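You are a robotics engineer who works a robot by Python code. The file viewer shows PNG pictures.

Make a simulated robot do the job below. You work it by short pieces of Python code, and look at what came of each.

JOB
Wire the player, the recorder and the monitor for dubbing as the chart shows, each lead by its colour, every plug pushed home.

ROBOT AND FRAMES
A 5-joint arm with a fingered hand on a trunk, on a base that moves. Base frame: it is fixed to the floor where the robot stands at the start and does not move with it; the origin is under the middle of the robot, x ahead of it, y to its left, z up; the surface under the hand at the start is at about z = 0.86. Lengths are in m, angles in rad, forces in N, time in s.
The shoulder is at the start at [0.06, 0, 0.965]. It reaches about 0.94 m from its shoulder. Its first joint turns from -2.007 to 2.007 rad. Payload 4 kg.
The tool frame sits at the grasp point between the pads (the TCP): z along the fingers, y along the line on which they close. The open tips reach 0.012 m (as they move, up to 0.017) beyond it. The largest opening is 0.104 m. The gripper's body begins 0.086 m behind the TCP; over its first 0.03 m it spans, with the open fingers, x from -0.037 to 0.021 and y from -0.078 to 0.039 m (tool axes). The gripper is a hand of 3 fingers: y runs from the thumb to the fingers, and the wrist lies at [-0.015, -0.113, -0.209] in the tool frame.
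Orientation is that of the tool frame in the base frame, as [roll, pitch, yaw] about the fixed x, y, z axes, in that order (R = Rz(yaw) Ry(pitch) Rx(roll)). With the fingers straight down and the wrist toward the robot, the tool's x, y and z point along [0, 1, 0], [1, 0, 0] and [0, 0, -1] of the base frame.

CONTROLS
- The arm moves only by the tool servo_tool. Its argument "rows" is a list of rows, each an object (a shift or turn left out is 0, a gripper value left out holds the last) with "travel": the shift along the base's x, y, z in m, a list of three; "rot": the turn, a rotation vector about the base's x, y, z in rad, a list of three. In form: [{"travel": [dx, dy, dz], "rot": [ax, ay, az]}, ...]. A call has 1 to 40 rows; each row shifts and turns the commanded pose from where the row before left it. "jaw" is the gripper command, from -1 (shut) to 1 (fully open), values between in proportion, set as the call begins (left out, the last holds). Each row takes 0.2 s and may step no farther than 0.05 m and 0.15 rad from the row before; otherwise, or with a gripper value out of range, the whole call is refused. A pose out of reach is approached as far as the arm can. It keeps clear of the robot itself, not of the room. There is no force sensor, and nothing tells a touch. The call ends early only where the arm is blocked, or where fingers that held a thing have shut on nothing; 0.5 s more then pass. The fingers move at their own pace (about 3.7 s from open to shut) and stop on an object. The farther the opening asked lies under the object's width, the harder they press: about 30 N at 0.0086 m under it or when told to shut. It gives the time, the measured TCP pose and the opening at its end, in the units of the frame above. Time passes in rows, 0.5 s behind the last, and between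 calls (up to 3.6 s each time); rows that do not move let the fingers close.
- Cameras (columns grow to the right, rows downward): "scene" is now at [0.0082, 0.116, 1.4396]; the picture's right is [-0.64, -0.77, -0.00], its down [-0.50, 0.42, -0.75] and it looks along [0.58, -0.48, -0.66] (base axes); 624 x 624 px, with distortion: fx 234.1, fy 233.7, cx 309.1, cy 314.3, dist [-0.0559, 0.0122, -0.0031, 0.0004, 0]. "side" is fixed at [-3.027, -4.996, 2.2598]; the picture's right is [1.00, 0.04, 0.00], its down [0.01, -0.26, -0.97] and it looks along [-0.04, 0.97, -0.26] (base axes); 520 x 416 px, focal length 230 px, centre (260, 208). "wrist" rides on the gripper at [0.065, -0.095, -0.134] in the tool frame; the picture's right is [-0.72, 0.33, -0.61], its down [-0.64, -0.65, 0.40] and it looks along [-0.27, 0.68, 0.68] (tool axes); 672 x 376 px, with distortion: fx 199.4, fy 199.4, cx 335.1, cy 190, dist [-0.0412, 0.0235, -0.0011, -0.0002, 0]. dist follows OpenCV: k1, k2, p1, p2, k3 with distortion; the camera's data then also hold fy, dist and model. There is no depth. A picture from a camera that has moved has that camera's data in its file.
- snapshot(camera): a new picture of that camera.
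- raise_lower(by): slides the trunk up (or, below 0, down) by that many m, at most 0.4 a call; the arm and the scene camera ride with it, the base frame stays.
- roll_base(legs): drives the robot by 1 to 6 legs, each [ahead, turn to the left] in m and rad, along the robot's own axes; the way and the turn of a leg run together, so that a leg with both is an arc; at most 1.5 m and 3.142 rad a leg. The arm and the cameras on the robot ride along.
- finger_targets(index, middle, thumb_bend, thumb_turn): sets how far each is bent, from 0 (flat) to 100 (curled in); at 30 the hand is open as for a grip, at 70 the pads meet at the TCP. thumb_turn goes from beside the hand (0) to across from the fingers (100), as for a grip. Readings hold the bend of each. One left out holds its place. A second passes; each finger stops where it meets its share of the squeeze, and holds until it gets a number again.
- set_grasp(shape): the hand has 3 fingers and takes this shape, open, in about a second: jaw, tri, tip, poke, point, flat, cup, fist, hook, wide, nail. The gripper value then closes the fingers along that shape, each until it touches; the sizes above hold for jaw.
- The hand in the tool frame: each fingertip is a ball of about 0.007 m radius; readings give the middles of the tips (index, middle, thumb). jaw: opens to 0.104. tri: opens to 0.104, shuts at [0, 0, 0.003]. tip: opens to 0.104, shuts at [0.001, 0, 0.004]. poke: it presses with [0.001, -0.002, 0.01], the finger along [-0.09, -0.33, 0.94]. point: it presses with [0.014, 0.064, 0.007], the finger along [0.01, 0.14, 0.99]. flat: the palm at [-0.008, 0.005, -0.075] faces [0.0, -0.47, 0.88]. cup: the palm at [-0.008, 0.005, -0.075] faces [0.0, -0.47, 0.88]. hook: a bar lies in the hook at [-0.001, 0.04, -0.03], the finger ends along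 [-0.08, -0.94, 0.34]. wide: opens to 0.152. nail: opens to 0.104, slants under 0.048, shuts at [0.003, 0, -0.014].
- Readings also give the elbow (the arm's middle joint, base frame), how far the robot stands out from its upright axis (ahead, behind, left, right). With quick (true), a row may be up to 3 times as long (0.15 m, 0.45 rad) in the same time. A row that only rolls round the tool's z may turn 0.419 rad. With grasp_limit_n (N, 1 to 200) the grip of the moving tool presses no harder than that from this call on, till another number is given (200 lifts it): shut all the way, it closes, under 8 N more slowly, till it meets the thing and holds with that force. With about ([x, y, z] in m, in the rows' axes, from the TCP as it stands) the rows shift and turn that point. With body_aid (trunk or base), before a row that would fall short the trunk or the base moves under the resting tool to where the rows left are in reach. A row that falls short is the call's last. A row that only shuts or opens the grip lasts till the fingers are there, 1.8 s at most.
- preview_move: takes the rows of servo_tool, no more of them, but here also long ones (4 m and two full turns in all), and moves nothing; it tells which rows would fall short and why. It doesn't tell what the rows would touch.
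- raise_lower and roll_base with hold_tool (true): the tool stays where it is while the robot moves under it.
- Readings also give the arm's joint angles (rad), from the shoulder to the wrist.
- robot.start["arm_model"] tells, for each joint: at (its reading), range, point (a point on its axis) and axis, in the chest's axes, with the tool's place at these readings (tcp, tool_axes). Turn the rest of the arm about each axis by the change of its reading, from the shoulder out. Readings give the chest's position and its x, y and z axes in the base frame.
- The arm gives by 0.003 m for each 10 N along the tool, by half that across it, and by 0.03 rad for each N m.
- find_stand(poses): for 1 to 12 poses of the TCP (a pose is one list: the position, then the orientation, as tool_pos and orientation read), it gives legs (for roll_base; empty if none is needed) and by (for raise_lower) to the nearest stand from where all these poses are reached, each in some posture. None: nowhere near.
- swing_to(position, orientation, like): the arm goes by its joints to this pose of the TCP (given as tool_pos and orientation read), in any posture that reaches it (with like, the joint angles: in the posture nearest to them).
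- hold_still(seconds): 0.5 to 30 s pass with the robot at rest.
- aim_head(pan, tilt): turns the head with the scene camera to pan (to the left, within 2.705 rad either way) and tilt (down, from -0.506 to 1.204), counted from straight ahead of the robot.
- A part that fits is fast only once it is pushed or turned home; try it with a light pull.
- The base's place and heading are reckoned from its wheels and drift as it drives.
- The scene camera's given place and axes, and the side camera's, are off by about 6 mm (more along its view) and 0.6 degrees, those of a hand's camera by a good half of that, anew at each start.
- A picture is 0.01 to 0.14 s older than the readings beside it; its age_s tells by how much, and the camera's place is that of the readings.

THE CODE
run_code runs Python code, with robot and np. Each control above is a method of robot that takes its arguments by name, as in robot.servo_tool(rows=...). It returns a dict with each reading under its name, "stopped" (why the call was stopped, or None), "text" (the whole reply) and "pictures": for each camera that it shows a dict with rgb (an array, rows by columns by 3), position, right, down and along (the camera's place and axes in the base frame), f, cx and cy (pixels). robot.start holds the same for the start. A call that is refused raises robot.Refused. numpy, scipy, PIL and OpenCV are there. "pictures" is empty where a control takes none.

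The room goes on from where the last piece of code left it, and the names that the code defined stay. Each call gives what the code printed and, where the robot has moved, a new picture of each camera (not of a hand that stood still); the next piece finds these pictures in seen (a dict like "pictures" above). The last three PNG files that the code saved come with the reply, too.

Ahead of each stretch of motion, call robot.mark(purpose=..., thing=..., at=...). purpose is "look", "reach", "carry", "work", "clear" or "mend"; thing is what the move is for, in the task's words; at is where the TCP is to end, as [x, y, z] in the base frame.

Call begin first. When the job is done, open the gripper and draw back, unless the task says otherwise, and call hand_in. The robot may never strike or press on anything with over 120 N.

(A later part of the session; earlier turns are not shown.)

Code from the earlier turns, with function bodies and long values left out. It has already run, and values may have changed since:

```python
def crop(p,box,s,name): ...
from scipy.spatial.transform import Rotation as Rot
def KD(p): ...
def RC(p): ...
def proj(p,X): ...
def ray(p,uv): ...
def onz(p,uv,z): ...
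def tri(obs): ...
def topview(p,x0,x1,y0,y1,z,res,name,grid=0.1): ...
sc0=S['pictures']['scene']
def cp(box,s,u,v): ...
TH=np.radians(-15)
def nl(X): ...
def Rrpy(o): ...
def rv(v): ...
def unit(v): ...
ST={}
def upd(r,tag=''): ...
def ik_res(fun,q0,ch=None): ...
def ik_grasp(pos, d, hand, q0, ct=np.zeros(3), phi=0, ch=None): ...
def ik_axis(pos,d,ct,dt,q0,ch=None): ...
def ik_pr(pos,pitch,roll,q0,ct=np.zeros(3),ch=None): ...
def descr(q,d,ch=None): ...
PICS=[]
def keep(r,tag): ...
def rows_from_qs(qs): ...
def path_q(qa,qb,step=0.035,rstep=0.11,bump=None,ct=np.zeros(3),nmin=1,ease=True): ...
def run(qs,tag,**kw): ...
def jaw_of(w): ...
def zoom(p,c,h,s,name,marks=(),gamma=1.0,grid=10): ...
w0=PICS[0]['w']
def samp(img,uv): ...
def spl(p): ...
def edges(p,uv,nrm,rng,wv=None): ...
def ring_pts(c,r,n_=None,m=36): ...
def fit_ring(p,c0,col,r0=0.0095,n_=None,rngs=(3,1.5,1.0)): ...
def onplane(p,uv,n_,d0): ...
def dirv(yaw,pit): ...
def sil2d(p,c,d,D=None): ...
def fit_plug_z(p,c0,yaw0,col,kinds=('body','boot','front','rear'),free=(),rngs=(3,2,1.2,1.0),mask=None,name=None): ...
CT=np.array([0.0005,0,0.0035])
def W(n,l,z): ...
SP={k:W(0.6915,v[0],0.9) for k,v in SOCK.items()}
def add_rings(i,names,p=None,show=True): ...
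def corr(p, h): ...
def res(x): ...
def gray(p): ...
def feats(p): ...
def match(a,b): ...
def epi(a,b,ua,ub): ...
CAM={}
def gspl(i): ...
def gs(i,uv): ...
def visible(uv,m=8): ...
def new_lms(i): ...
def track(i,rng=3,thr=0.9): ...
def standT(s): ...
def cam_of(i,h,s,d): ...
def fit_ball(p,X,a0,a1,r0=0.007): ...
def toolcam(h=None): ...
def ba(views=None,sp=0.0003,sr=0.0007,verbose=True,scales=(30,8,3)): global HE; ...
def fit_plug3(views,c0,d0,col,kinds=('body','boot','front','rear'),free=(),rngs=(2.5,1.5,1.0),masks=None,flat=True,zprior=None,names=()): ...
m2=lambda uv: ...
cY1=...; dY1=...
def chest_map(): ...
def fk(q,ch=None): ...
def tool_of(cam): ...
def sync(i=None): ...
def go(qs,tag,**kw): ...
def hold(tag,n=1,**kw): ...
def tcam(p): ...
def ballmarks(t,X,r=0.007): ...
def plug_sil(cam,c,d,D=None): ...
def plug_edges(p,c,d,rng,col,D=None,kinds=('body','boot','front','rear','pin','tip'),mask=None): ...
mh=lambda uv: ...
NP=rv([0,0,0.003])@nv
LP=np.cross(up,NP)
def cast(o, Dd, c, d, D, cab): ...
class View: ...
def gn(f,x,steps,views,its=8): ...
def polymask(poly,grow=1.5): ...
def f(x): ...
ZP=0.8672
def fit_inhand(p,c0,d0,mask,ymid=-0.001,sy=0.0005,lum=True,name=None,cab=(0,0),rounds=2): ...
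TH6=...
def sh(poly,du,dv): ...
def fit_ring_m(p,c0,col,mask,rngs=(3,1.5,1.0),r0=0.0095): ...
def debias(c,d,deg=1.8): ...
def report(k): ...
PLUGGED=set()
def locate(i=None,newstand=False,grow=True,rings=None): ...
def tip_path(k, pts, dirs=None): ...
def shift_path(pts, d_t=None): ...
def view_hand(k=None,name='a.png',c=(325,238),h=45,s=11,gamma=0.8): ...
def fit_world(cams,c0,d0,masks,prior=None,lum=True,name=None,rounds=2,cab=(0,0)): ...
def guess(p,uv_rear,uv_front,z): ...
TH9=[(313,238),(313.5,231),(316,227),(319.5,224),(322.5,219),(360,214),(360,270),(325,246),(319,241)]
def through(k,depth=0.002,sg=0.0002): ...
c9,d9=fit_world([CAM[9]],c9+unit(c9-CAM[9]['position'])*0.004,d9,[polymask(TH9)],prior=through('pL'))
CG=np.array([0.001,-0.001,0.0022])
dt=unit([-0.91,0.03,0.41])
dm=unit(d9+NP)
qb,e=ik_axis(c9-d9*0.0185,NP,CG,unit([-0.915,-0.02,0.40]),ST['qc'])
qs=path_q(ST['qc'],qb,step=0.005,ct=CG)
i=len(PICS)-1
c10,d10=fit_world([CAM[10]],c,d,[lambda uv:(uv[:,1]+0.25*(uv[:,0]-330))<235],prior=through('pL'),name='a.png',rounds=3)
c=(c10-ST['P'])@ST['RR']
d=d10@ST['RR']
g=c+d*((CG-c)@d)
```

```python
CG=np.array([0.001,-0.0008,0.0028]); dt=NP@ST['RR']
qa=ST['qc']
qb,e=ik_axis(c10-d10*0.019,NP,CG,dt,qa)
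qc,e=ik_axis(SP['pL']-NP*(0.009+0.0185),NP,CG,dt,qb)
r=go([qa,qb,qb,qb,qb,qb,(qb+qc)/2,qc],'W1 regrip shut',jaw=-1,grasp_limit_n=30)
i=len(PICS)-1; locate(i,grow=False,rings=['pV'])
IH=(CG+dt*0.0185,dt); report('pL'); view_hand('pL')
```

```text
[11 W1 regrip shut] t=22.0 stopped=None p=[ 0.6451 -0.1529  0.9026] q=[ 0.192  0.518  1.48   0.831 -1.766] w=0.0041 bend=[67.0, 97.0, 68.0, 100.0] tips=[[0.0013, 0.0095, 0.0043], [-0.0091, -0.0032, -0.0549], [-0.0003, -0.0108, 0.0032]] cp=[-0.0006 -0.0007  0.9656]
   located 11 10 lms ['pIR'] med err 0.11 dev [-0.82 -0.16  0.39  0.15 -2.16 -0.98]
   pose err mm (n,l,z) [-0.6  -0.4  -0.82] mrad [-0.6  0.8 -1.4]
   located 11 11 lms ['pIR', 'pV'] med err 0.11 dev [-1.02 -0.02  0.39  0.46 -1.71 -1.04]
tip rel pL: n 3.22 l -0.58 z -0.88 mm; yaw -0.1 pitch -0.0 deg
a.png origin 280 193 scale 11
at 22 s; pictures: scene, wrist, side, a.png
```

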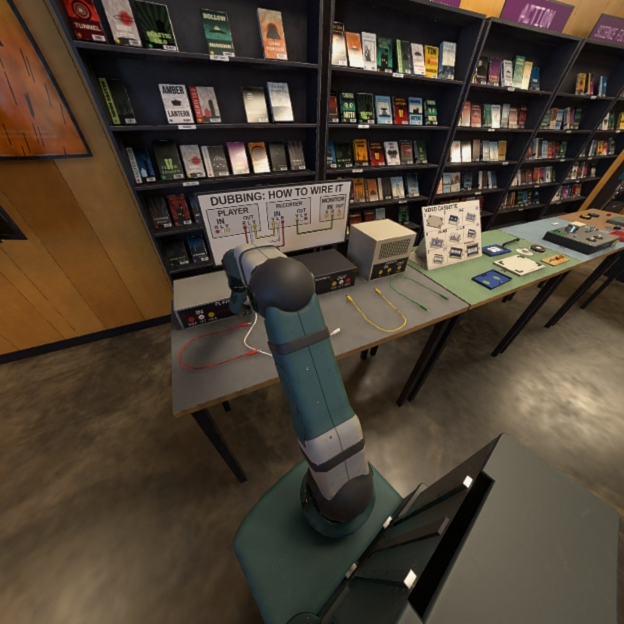

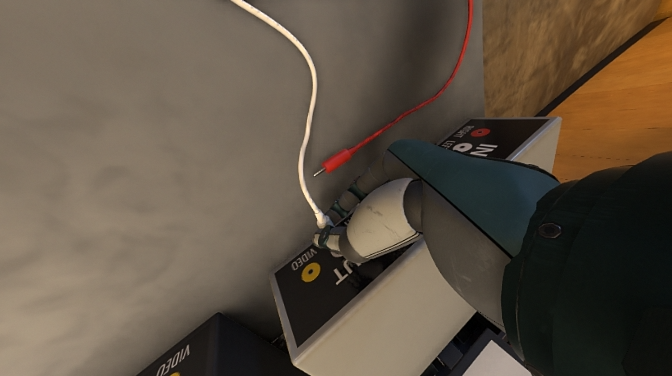

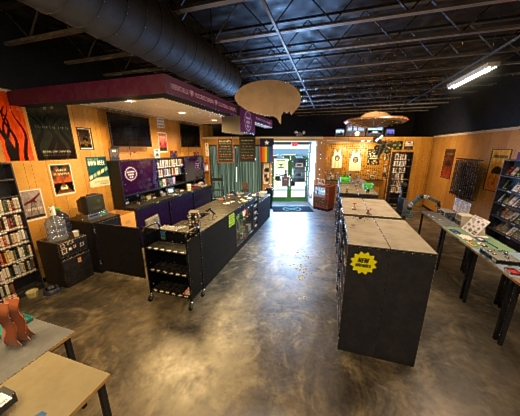

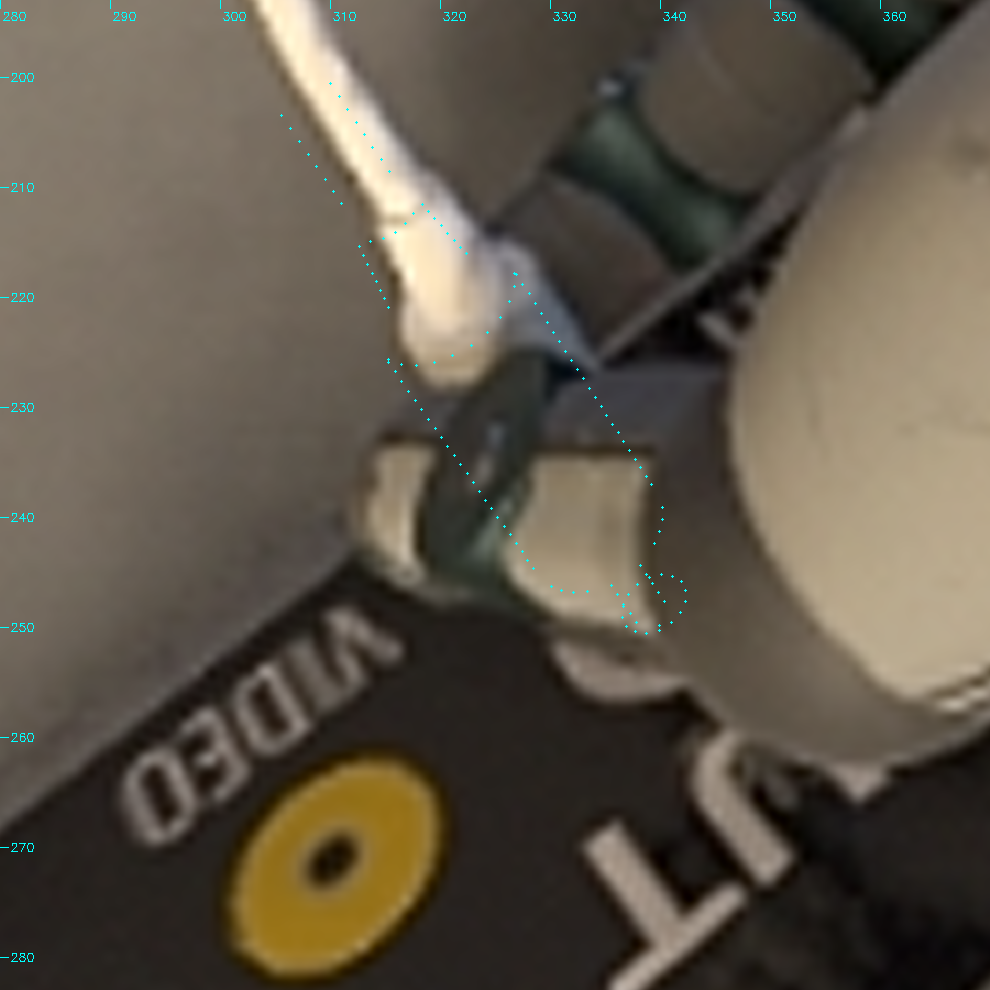

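```python
def fit_seated(k,mask,ymid=-0.0008,name=None,lum=True,start=None):
    global IH
    i=len(PICS)-1; P,R=ST['P'],ST['RR']; th=through(k)
    def pr(c,d):
        ct=(c-P)@R; dt=d@R; g=ct+dt*((CG-ct)@dt); return th(c,d)+[(g[1]-ymid)/0.0002]
    c0,d0=start or (P+R@IH[0],R@IH[1])
    c,d=fit_world([CAM[i]],c0,d0,[mask],prior=pr,name=name,rounds=3,lum=lum)
    IH=((c-P)@R,d@R); g=IH[0]+IH[1]*((CG-IH[0])@IH[1]); print('pinch',g*1e3,'front %.1f'%((IH[0]-g)@IH[1]*1e3),'GAP %.2f mm'%((SP[k]-c)@NP*1e3),'pinch off axis l %.2f z %.2f'%((P+R@g-SP[k])@LP*1e3,(P+R@g-SP[k])[2]*1e3))
    return (P+R@g-SP[k])@LP*1e3,(P+R@g-SP[k])[2]*1e3,(SP[k]-c)@NP*1e3
IH=(IH[0]+[0.0005,0,-0.0015],IH[1])
ol,oz,gap=fit_seated('pL',polymask(sh(TH6,1,0)),name='b.png')
robot.mark(purpose='work',thing='white plug into player OUT L',at=[float(x) for x in ST['p']+NP*0.011])
ol=float(np.clip(ol,-1.5,1.5)); oz=float(np.clip(oz,-1.5,1.5))
r=go(shift_path([(a,-ol,-oz) for a in np.linspace(1,gap+2.5,7)]),'W1 home2')
i=len(PICS)-1; locate(i,grow=False,rings=['pV']); report('pL'); view_hand('pL')
```

```text
plug front nl [0.6806 0.0176 0.9007] tip [0.6934 0.0173 0.9005] yaw -1.5 pitch -0.7 sd 3.62
pinch [ 0.2348 -0.5143  1.1581] front 17.8 GAP 10.22 mm pinch off axis l 0.80 z 0.38
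[12 W1 home2] t=23.9 stopped=None p=[ 0.6554 -0.1549  0.9026] q=[ 0.194  0.555  1.422  0.86  -1.768] w=0.0045 bend=[67.0, 100.0, 68.0, 100.0] tips=[[0.0013, 0.0095, 0.0043], [-0.0091, -0.0033, -0.0578], [0.0022, -0.0095, 0.0024]] cp=[-0.001  -0.0005  0.9656]
   located 12 13 lms ['pIR'] med err 0.12 dev [-0.16 -1.21  0.93  2.27 -0.37 -0.01]
   pose err mm (n,l,z) [-2.64  0.49  0.45] mrad [3.  6.8 2. ]
   located 12 19 lms ['pIR', 'pV'] med err 0.06 dev [ 0.14 -1.41  0.95  1.77 -1.14  0.12]
tip rel pL: n 12.63 l -0.08 z -0.10 mm; yaw -1.5 pitch -1.1 deg
a.png origin 280 193 scale 11
at 24 s; pictures: scene, wrist, side, b.png, a.png
```

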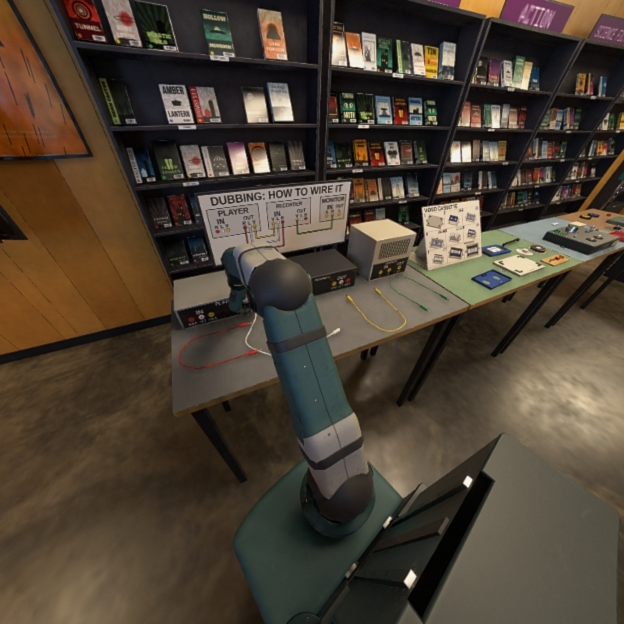

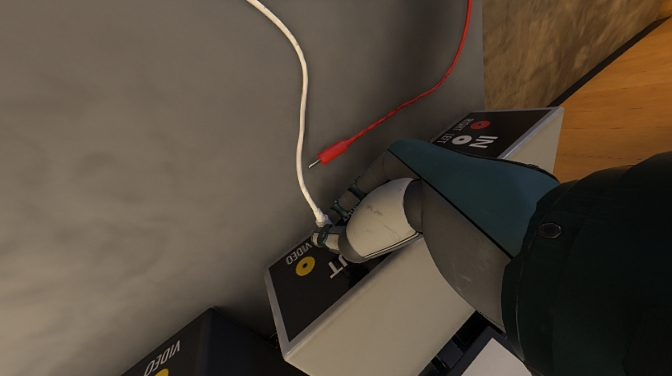

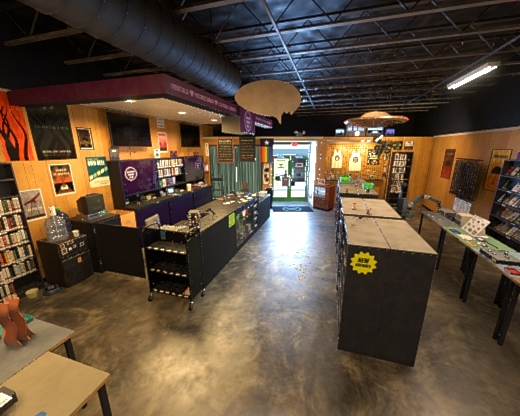

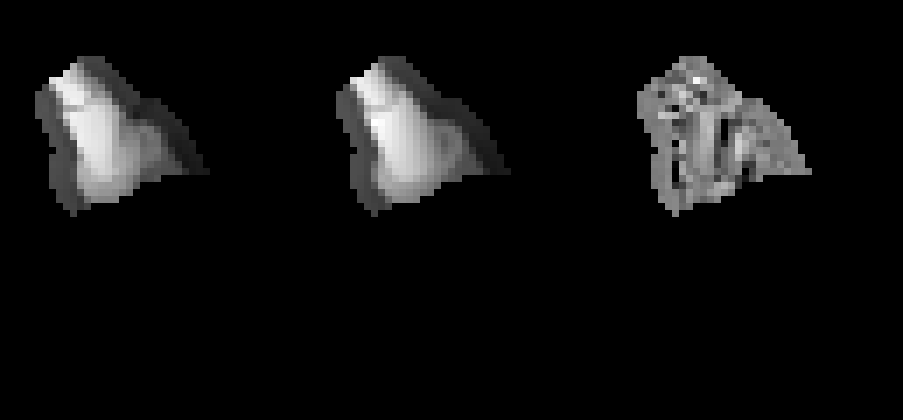

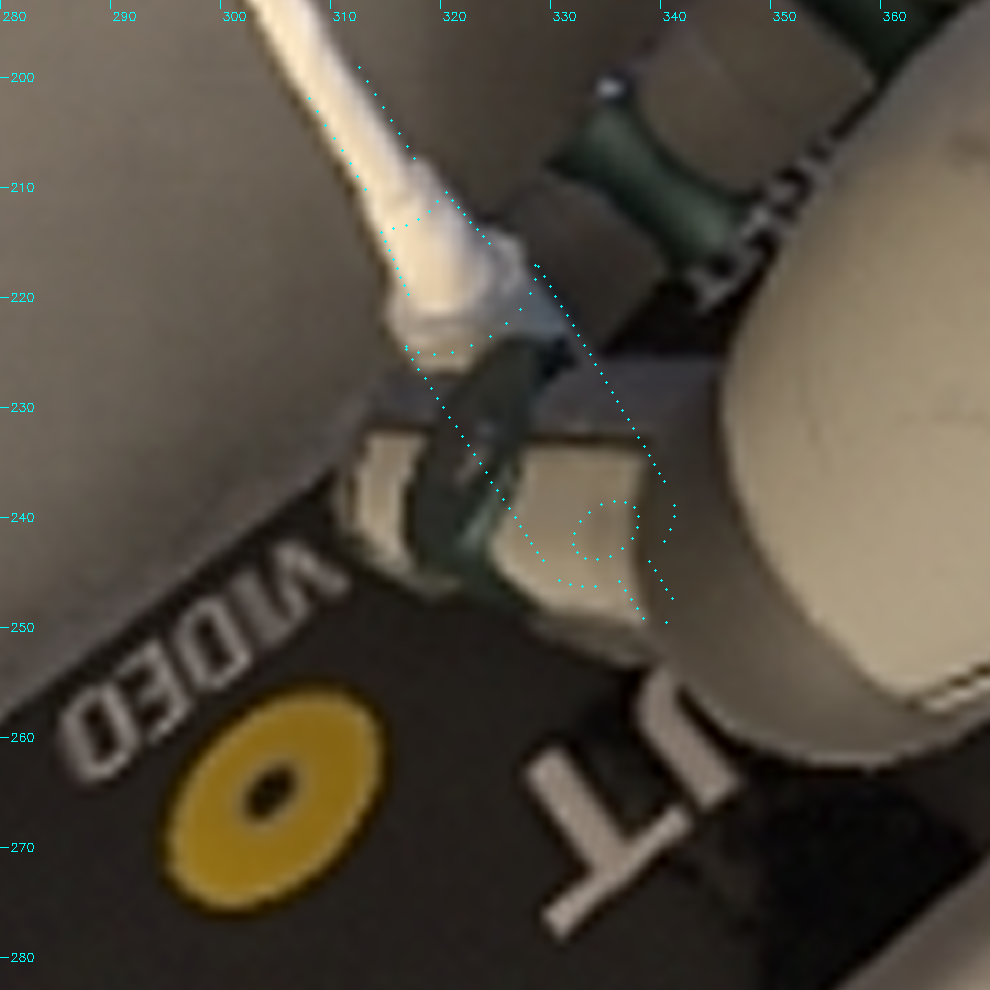

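```python
IH=(IH[0]-IH[1]*0.0023,IH[1])
ol,oz,gap=fit_seated('pL',polymask(sh(TH6,0,-1.2)))
r=go(shift_path([(a,0,0) for a in (1.5,3,4.5)]),'W1 home3')
i=len(PICS)-1; locate(i,grow=False,rings=['pV']); report('pL'); view_hand('pL')
IH=(IH[0]-IH[1]*0.001,IH[1])
ol,oz,gap=fit_seated('pL',polymask(sh(TH6,0,-1.5)),name='b.png')
```

```text
plug front nl [0.6895 0.0174 0.9005] tip [0.7023 0.0171 0.9006] yaw -1.6 pitch 0.2 sd 3.50
pinch [ 0.4463 -0.2969  1.6014] front 16.7 GAP 1.35 mm pinch off axis l 0.56 z -0.03
[13 W1 home3] t=24.7 stopped=None p=[ 0.6575 -0.1553  0.9011] q=[ 0.194  0.565  1.407  0.867 -1.768] w=0.0046 bend=[68.0, 100.0, 68.0, 100.0] tips=[[0.0013, 0.0095, 0.0043], [-0.0092, -0.0015, -0.0579], [0.0022, -0.0095, 0.0024]] cp=[-0.0005 -0.0003  0.9652]
   located 13 13 lms ['pIR'] med err 0.10 dev [-0.52  0.38 -0.29 -1.18 -1.74 -0.86]
   pose err mm (n,l,z) [-2.15  0.08 -0.6 ] mrad [-0.6 -0.2 -1.2]
   located 13 18 lms ['pIR', 'pV'] med err 0.08 dev [-0.57  0.47 -0.3  -1.01 -1.56 -0.94]
tip rel pL: n 13.83 l -0.27 z -0.51 mm; yaw -1.7 pitch 0.2 deg
a.png origin 280 193 scale 11
plug front nl [0.6917 0.0173 0.9005] tip [0.7045 0.017  0.9011] yaw -1.6 pitch 2.7 sd 3.34
pinch [ 0.5623 -0.3009  1.8029] front 16.5 GAP -0.86 mm pinch off axis l 0.45 z -0.79
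at 25 s; pictures: scene, wrist, side, a.png, b.png
```

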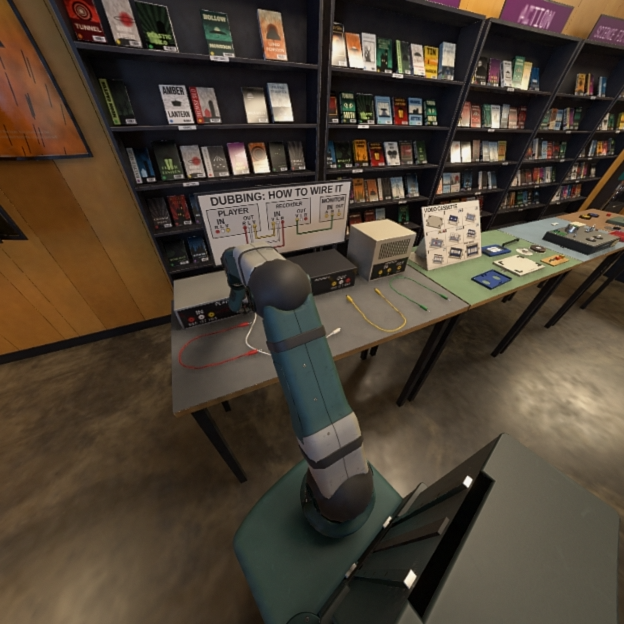

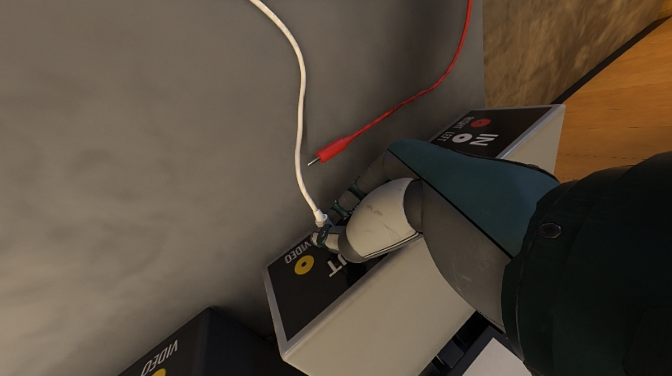

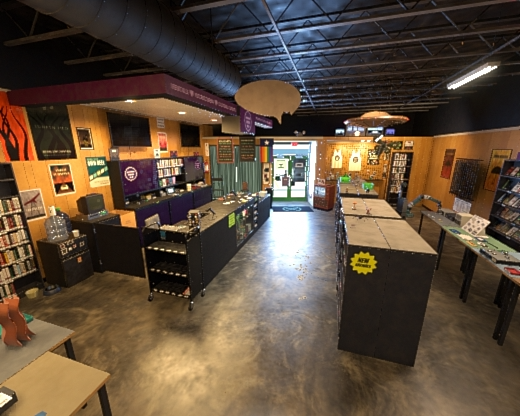

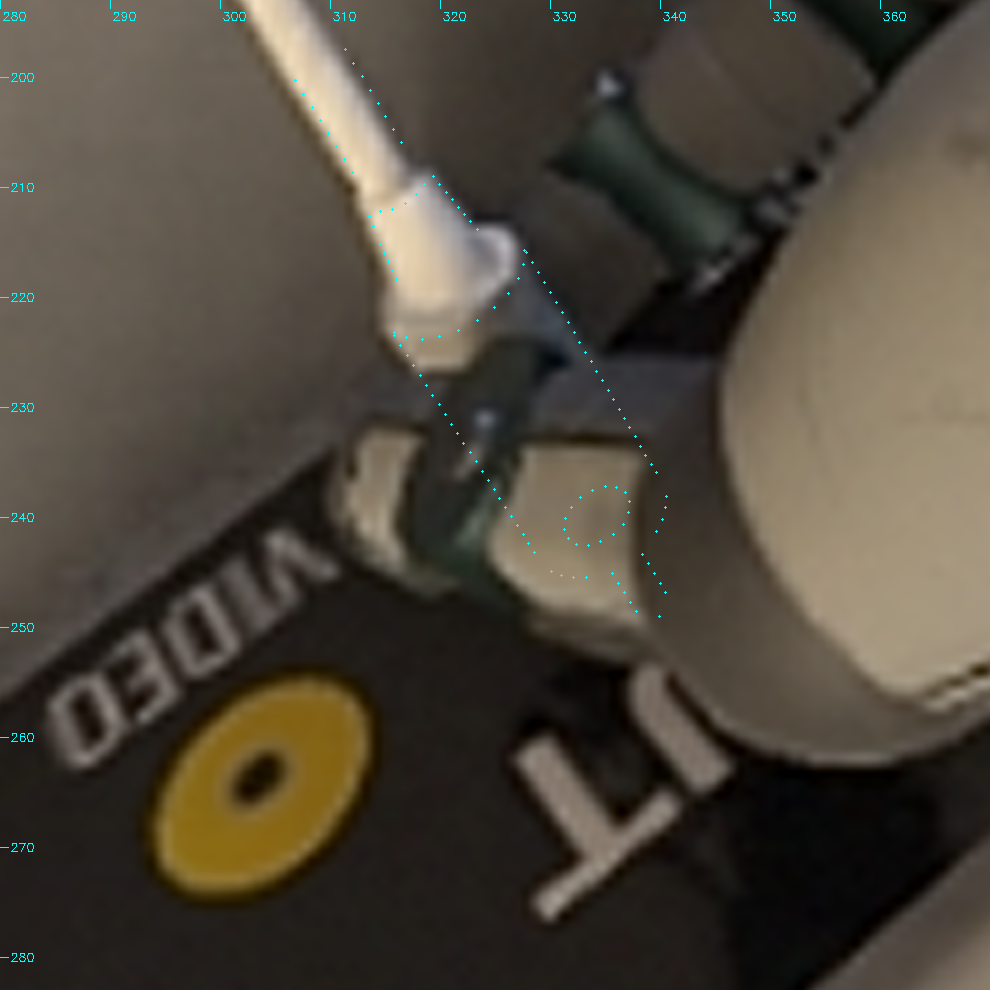

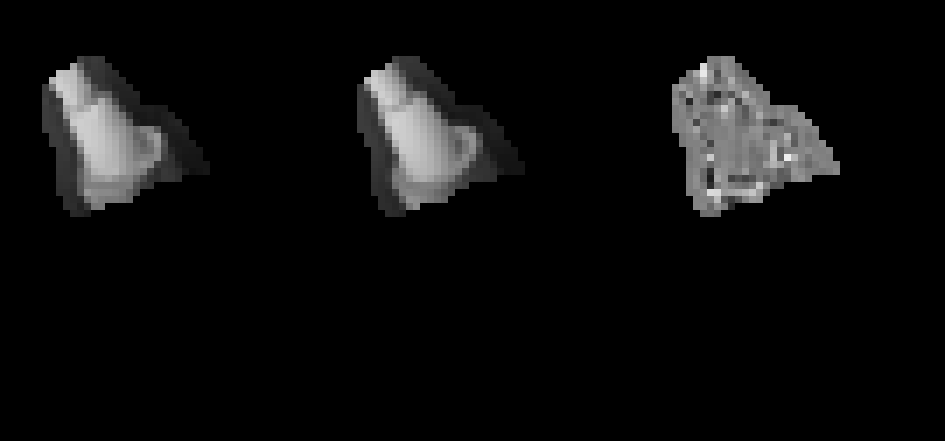

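```python
i0=len(PICS)-1; home_w=(ST['P']+ST['RR']@IH[0],ST['RR']@IH[1])
r=go(shift_path([(-2.5,0,0.3),(-4.5,0,0.5),(-5.5,0,0.5),(-6.5,0,0.5),(-7.5,0,0.5)]),'W1 pull',grasp_limit_n=3)
i=len(PICS)-1; locate(i,grow=False,rings=['pV']); report('pL')
IH=((home_w[0]-ST['P'])@ST['RR'],home_w[1]@ST['RR']); view_hand('pL')
ol,oz,gap=fit_seated('pL',polymask(sh(TH6,0,0.5)),name='b.png')
```

```text
[14 W1 pull] t=26.3 stopped=None p=[ 0.6553 -0.1555  0.9025] q=[ 0.194  0.548  1.433  0.848 -1.77 ] w=0.0064 bend=[66.0, 98.0, 68.0, 100.0] tips=[[0.0012, 0.0114, 0.0039], [-0.0095, -0.003, -0.0549], [-0.0005, -0.0122, 0.0028]] cp=[0.0012 0.0009 0.9652]
   located 14 14 lms ['pIR'] med err 0.11 dev [-0.89 -1.05 -0.58  1.15 -1.6   1.62]
   pose err mm (n,l,z) [ 5.25 -0.39  0.02] mrad [-0.8 -6.1  1.4]
   located 14 18 lms ['pIR', 'pV'] med err 0.06 dev [-0.75 -1.11 -0.57  0.96 -1.93  1.65]
tip rel pL: n 11.40 l -0.67 z 1.29 mm; yaw -1.6 pitch 3.0 deg
a.png origin 280 193 scale 11
plug front nl [0.6917 0.0173 0.9005] tip [0.7045 0.0173 0.9007] yaw -0.1 pitch 0.8 sd 3.27
pinch [ 0.5905 -0.389   1.8497] front 18.8 GAP -0.89 mm pinch off axis l 0.03 z -0.23
at 26 s; pictures: scene, wrist, side, a.png, b.png
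```

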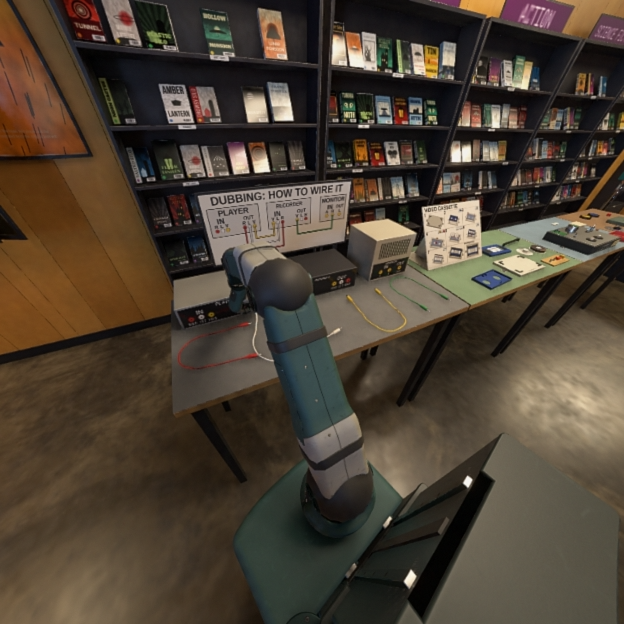

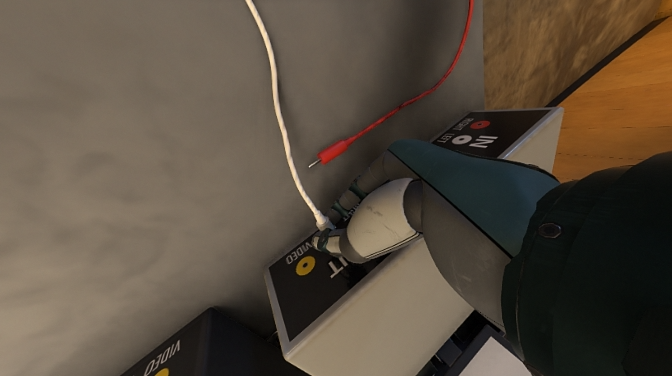

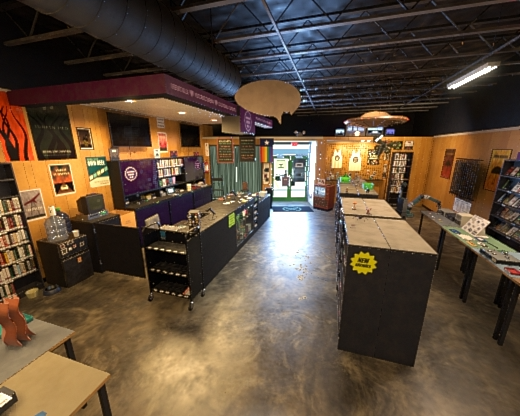

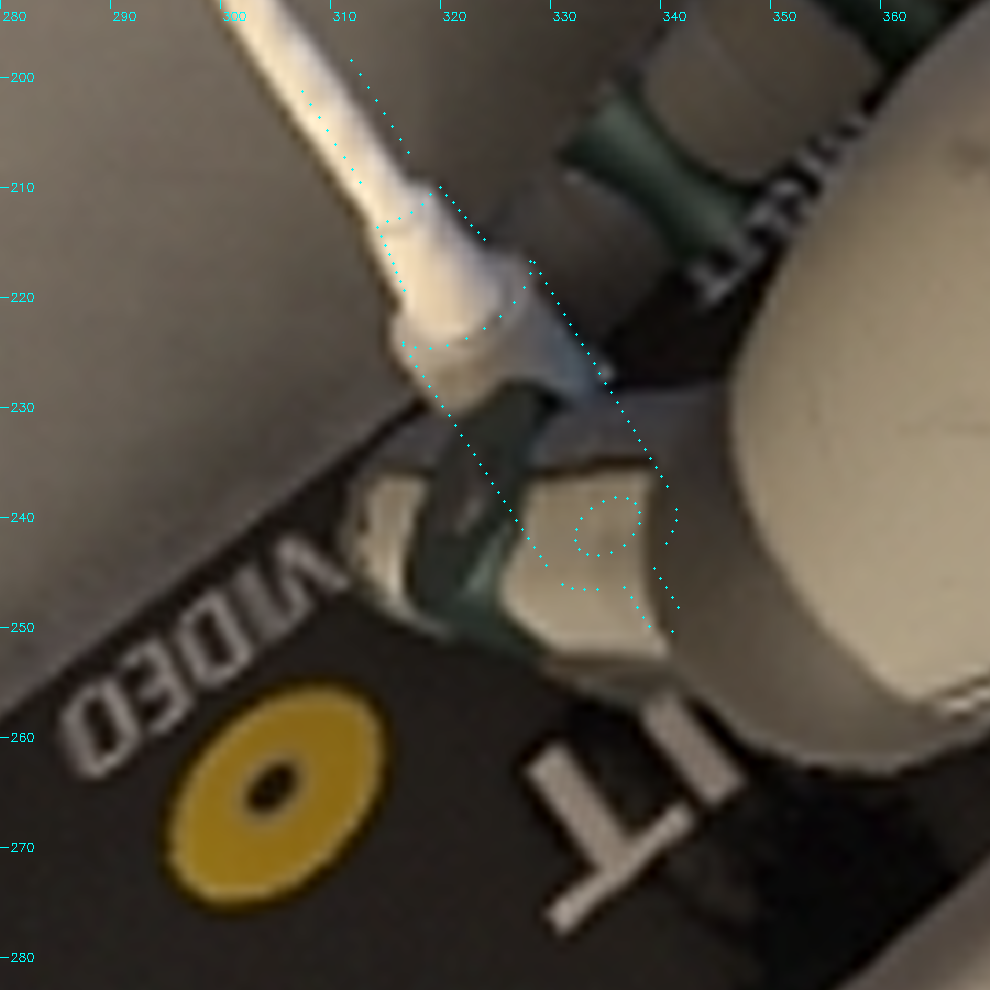

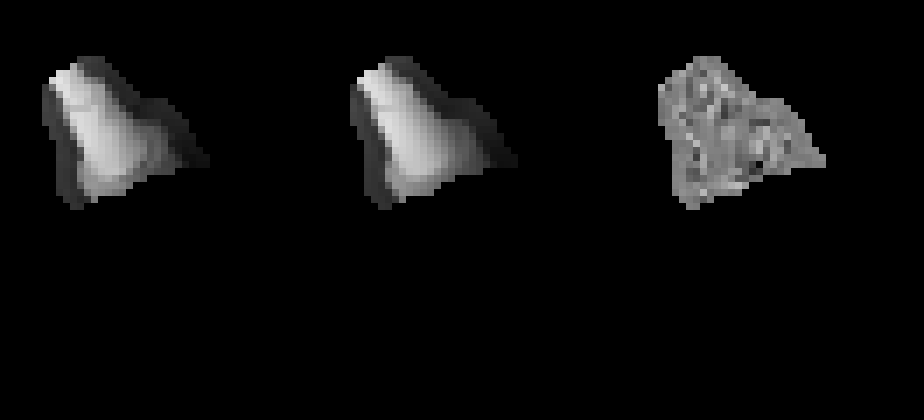

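```python
out=[(234,543),(238,530),(255,510),(280,482),(305,458),(316,450),(380,473),(402,497),(264,622),(240,565)]
for z in (0.2,0.3,0.4): print(z,np.round(onz(sc0,out,z)[:,:2],3).tolist())
print('shelf behind',nl(onz(w0,[(400,375),(412,345),(424,320)],0)))
print('wall',nl(onz(sc0,[(0,364),(80,345),(168,323)],0)))
print('floor seen',nl(onz(sc0,[(0,620),(0,500),(230,620)],0)))
zoom(sc0,(230,465),30,12,'a.png',gamma=0.6); zoom(PICS[-1]['s'],(405,390),30,12,'b.png',gamma=0.6)
topview(PICS[-1]['s'],-1.0,1.2,-1.5,1.2,0.0,0.0025,'c.png',grid=0.25)
```

```text
0.2 [[0.243, 0.302], [0.268, 0.271], [0.282, 0.184], [0.301, 0.043], [0.307, -0.107], [0.301, -0.171], [0.034, -0.33], [-0.088, -0.328], [0.004, 0.314], [0.173, 0.313]]
0.3 [[0.224, 0.287], [0.247, 0.258], [0.26, 0.178], [0.277, 0.049], [0.283, -0.089], [0.277, -0.148], [0.032, -0.294], [-0.08, -0.292], [0.004, 0.298], [0.16, 0.297]]
0.4 [[0.205, 0.272], [0.226, 0.246], [0.238, 0.173], [0.253, 0.055], [0.259, -0.071], [0.253, -0.125], [0.03, -0.258], [-0.072, -0.257], [0.004, 0.282], [0.146, 0.281]]
shelf behind [[-0.788  -1.5976  0.    ]
 [-0.7472 -1.8734  0.    ]
 [-0.7206 -2.1953  0.    ]]
wall [[1.9442 1.899  0.    ]
 [1.9243 1.3529 0.    ]
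 [1.908  0.6462 0.    ]]
floor seen [[ 0.3518  1.2335  0.    ]
 [ 0.8215  1.4458  0.    ]
 [-0.028   0.4525  0.    ]]
a.png origin 200 435 scale 12
b.png origin 375 360 scale 12
at 26 s; pictures: a.png, b.png, c.png
```

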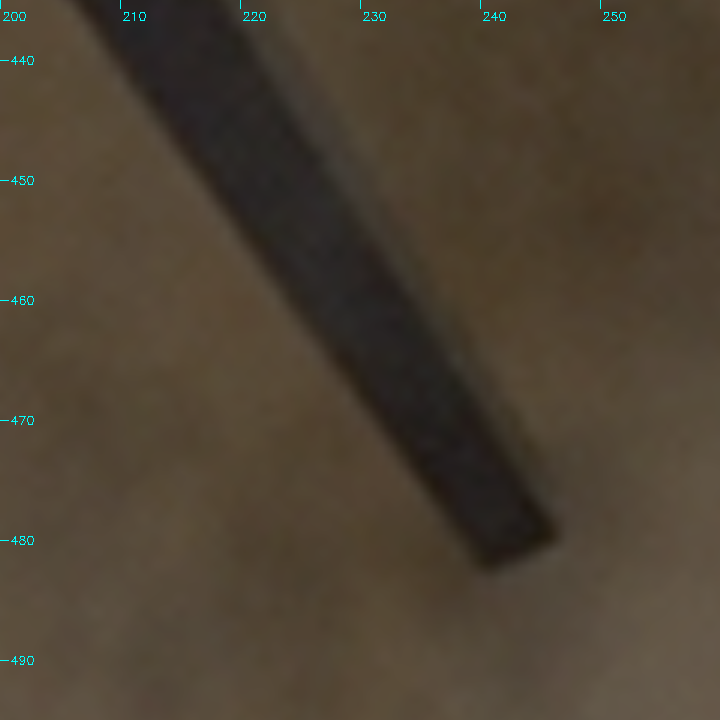

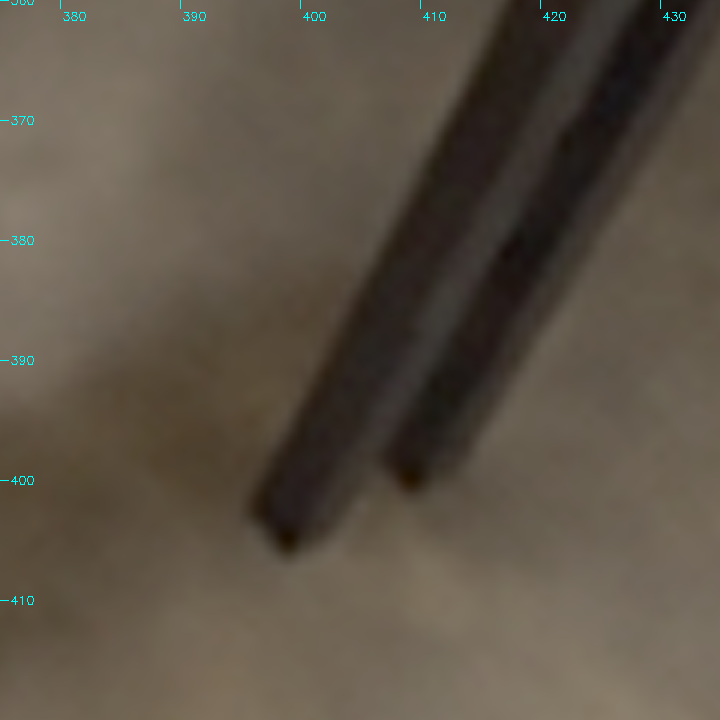

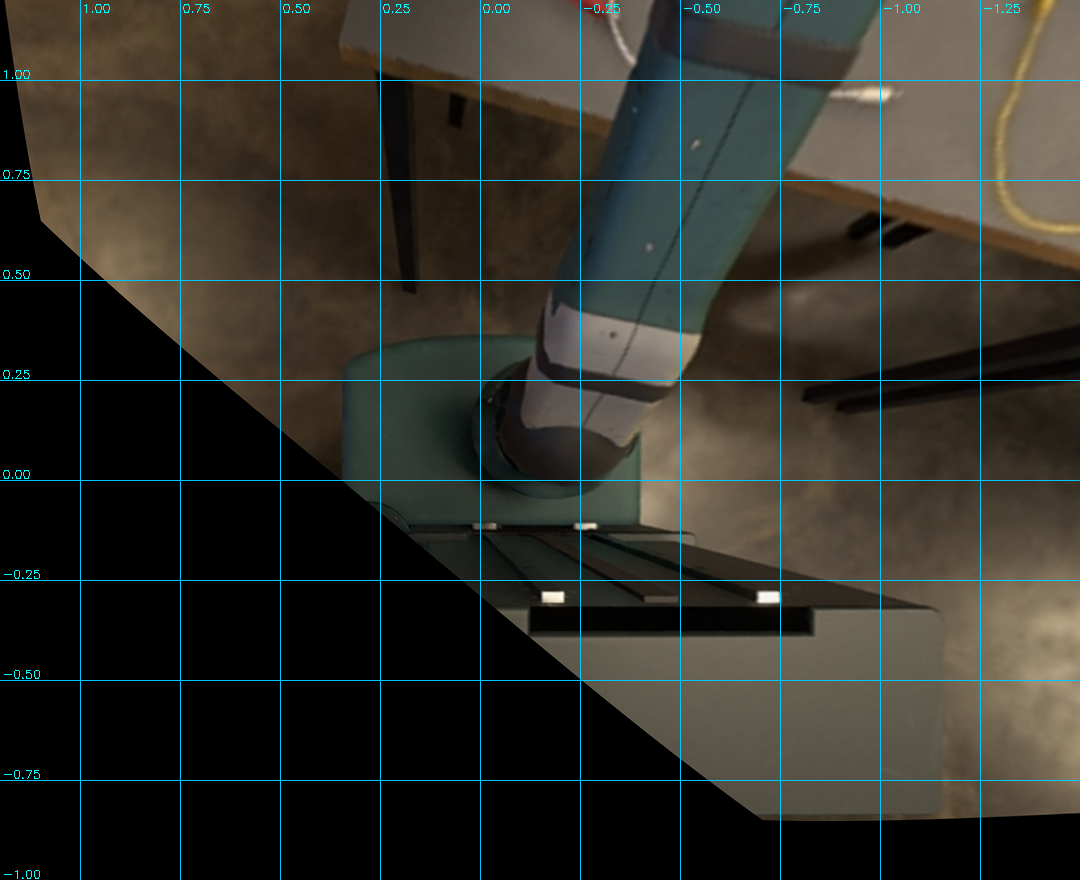

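```python
from scipy.interpolate import PchipInterpolator, CubicSpline
def path_via(Q,step=0.035,rstep=0.11,ct=np.zeros(3),slow0=0.0,slow1=0.0):
    # one smooth path through joint waypoints, in (position, pitch, roll)
    Y=np.array([np.r_[(lambda p,R:p+R@ct)(*fk(q)),q[1:4].sum(),q[4]] for q in Q])
    dl=[max(np.linalg.norm(b[:3]-a[:3])/step,np.linalg.norm(Rot.from_matrix(fk(qb)[1]@fk(qa)[1].T).as_rotvec())/rstep,0.3) for a,b,qa,qb in zip(Y[:-1],Y[1:],Q[:-1],Q[1:])]
    dl[0]+=slow0; dl[-1]+=slow1; T=np.r_[0,np.cumsum(dl)]; F=PchipInterpolator(T,Y); n=int(np.ceil(T[-1]))
    while True:
        qs=[Q[0]]
        for t in np.linspace(0,T[-1],n+1)[1:]:
            y=F(t); q,e=ik_pr(y[:3],y[3],y[4],qs[-1],ct); assert e<1e-4,('unreach',t,e); qs.append(q)
        if max(max(np.linalg.norm(r['travel'])/0.049,np.linalg.norm(r['rot'])/0.145) for r in rows_from_qs(qs))<=1: return qs
        n+=1
def q_shift(q,v): 
    q2,e=ik_pr(fk(q)[0]+v,q[1:4].sum(),q[4],q); assert e<1e-4,e; return q2
PLUGGED.add('pL')
qa=ST['qc']; zt=ST['RR'][:,2]
q1=q_shift(qa,-zt*0.022-NP*0.002); 
q2,e=ik_pr(W(0.61,0.06,0.985),np.pi,-0.15,q1); print(q2,fk(q2)[1]@unit([0,0.6,0.8]))
robot.mark(purpose='clear',thing='white plug',at=[float(x) for x in fk(q2)[0]])
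qs=path_via([qa,q1,q2],slow0=2.0)
r=go([qa,qa]+qs,'W1 clear',jaw=jaw_of(0.028),grasp_limit_n=20)
r=robot.aim_head(pan=1.05,tilt=0.8); upd(r)
i=len(PICS)-1
zoom(CAM[i],proj(CAM[i],SP['pL']-NP*0.012)[0],40,11,'a.png',marks=sil2d(CAM[i],SP['pL'],NP)[0][::2],gamma=0.8)
```

```text
[ 0.201   0.6429  1.0163  1.4824 -0.15  ] [-0.0023  0.0002 -1.    ]
[15 W1 clear] t=33.3 stopped=None p=[ 0.6049 -0.0999  0.9862] q=[ 0.197  0.649  1.002  1.491 -0.15 ] w=0.0263 bend=[58.0, 93.0, 60.0, 100.0] tips=[[0.0008, 0.0218, 0.0039], [-0.0081, -0.0041, -0.0467], [0.0002, -0.0226, 0.0036]] cp=[0.0011 0.001  0.9652]
   located 15 0 lms ['pIR', 'pIL', 'pIV', 'rV', 'rL', 'rR'] med err 0.13 dev [-0.31  0.48  0.35 -1.31 -0.87  0.33]
   pose err mm (n,l,z) [-0.17  0.29  1.2 ] mrad [-1.1  1.9  1.1]
a.png origin 329 163 scale 11
at 35 s; pictures: scene, wrist, side, a.png
```

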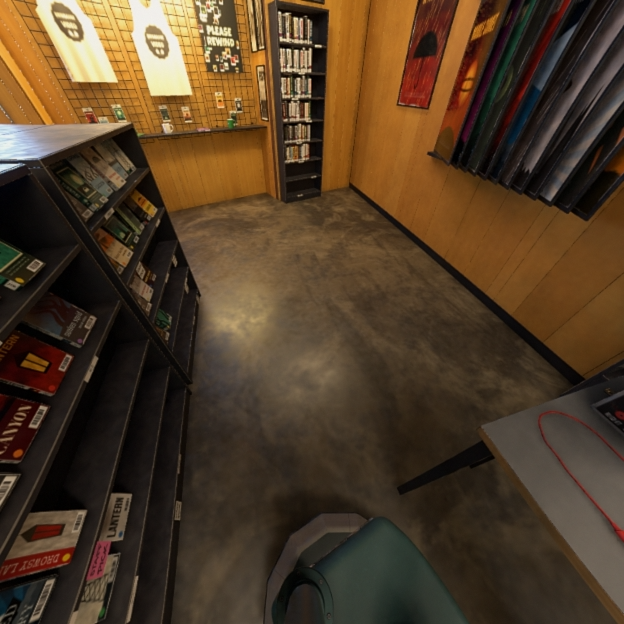

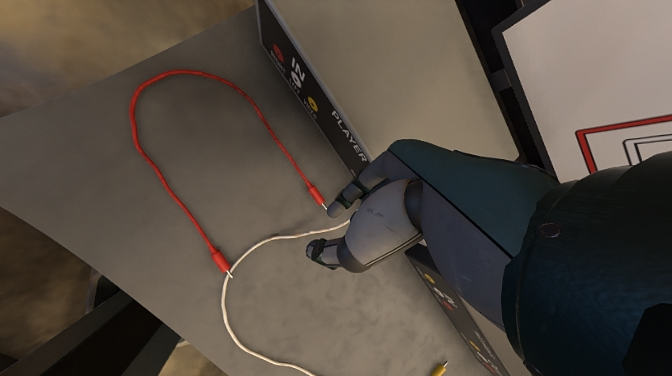

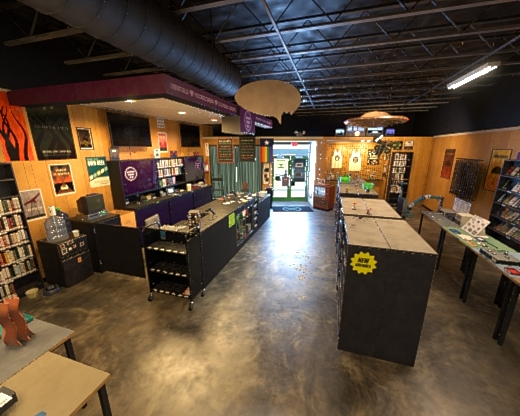

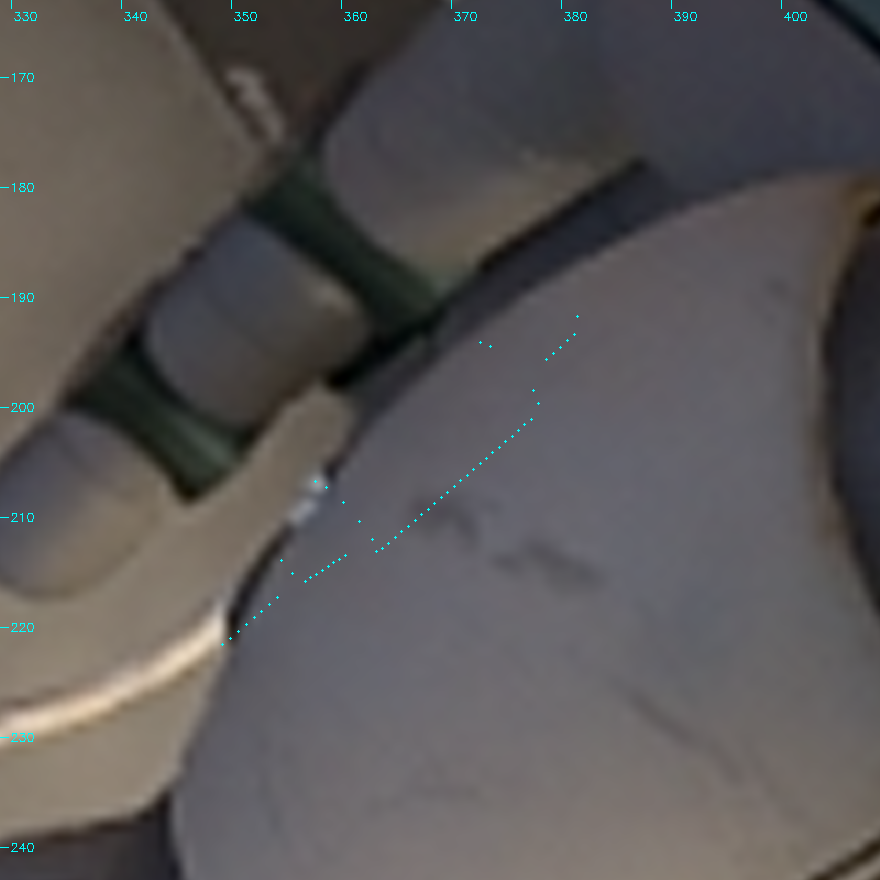

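```python
s=seen['scene']; print(s['position'])
print('shelf',nl(onz(s,[(200,297),(192,385),(180,530),(170,620)],0)),'leg',nl(onz(s,[(398,488),(400,494)],0)),'table',nl(onz(s,[(482,426),(620,605)],0.861)))
print('disc',onz(s,[(320,514),(365,516),(290,538),(266,590)],0.1))
for i in (6,7,10,15): print(i,proj(CAM[i],[W(0.622,0.075,ZP),W(0.485,0.075,ZP)]).round().tolist())
c,d=guess(CAM[10],(357,148.5),(332,163),ZP)
cR1,dR1,_=fit_plug3([CAM[10],CAM[14],CAM[7]],c,d,'r',zprior=ZP,names=('a.png',))
c,d=guess(CAM[15],(216,254),(225,268),ZP)
cR2,dR2,_=fit_plug3([CAM[15]],c,d,'r',zprior=ZP,names=('b.png',))
def chest_at(n,l,hd,z=0.9655): return W(n,l,z),rv([0,0,np.radians(hd)+TH])
cY1,dY1,_=fit_plug3([CAM[0],CAM[1],CAM[2],CAM[5]],cY1,dY1,'y',zprior=ZP)
for n_,l_ in [(0.05,0.27),(0.05,0.32),(0.06,0.33)]:
    ch=chest_at(n_,l_,-90); print(n_,l_)
    for c,d,h in[(cR1,dR1,-1),(cR2,dR2,-1),(cY1,dY1,1)]:
        q,e=ik_grasp(c-d*0.018,d,h,np.array([-1,0.9,1,0.5,0.6*h]),ct=CT,ch=ch); print('%.4f'%e,descr(q,d,ch))
```

```text
[-0.0176  0.2464  1.4325]
shelf [[-0.6482  2.0601  0.    ]
 [-0.6517  1.1416  0.    ]
 [-0.6614  0.3798  0.    ]
 [-0.6703  0.1135  0.    ]] leg [[0.3955 0.274  0.    ]
 [0.3927 0.2483 0.    ]] table [[0.3648 0.3032 0.861 ]
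 [0.3674 0.0255 0.861 ]]
disc [[ 0.0522  0.2716  0.1   ]
 [ 0.2201  0.1651  0.1   ]
 [-0.1003  0.265   0.1   ]
 [-0.2481  0.176   0.1   ]]
6 [[340.0, 163.0], [243.0, -1.0]]
7 [[341.0, 159.0], [266.0, 1.0]]
10 [[346.0, 143.0], [258.0, -57.0]]
15 [[308.0, 194.0], [226.0, 258.0]]
a.png origin 313 117 scale 10
plug [ 0.6223 -0.1118  0.8668] nl [0.6301 0.0531 0.8668] yaw -106.57 pit 0.03 rms 0.24 n [66, 67, 65] {}
b.png origin 190 230 scale 12
plug [ 0.4742 -0.0638  0.8671] nl [0.4745 0.0611 0.8671] yaw -114.51 pit -0.01 rms 0.14 n [82] {}
plug [ 0.5089 -0.5123  0.867 ] nl [ 0.6242 -0.3632  0.867 ] yaw -16.60 pit -0.03 rms 0.24 n [82, 80, 75, 78] {}
0.05 0.27
0.0000 q=[-1.328  0.425  1.78   0.273 -0.272] beta=9.5 phi=0.0 cam=[0.538  0.1601 0.9917]
0.0000 q=[-1.255  0.051  2.298  0.138 -0.188] beta=6.6 phi=0.0 cam=[0.397  0.1734 0.9963]
0.0000 q=[-0.72   0.861  1.248  0.07   1.02 ] beta=44.4 phi=0.0 cam=[ 0.5589 -0.2663  1.0104]
0.05 0.32
0.0000 q=[-1.254  0.454  1.739  0.269 -0.365] beta=13.0 phi=0.0 cam=[0.5382 0.1674 0.9863]
0.0000 q=[-1.162  0.092  2.252  0.129 -0.305] beta=10.8 phi=0.0 cam=[0.3985 0.1825 0.9901]
0.0000 q=[-0.682  1.008  0.938  0.28   0.954] beta=40.3 phi=-0.0 cam=[ 0.5692 -0.2666  1.0136]
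0.06 0.33
0.0000 q=[-1.235  0.437  1.769  0.252 -0.39 ] beta=13.9 phi=0.0 cam=[0.5382 0.1694 0.9847]
0.0000 q=[-1.137  0.077  2.273  0.118 -0.338] beta=12.0 phi=0.0 cam=[0.399  0.185  0.9882]
0.0000 q=[-0.665  1.023  0.899  0.323  0.927] beta=38.7 phi=-0.0 cam=[ 0.5733 -0.2667  1.0146]
at 35 s; pictures: a.png, b.png
```

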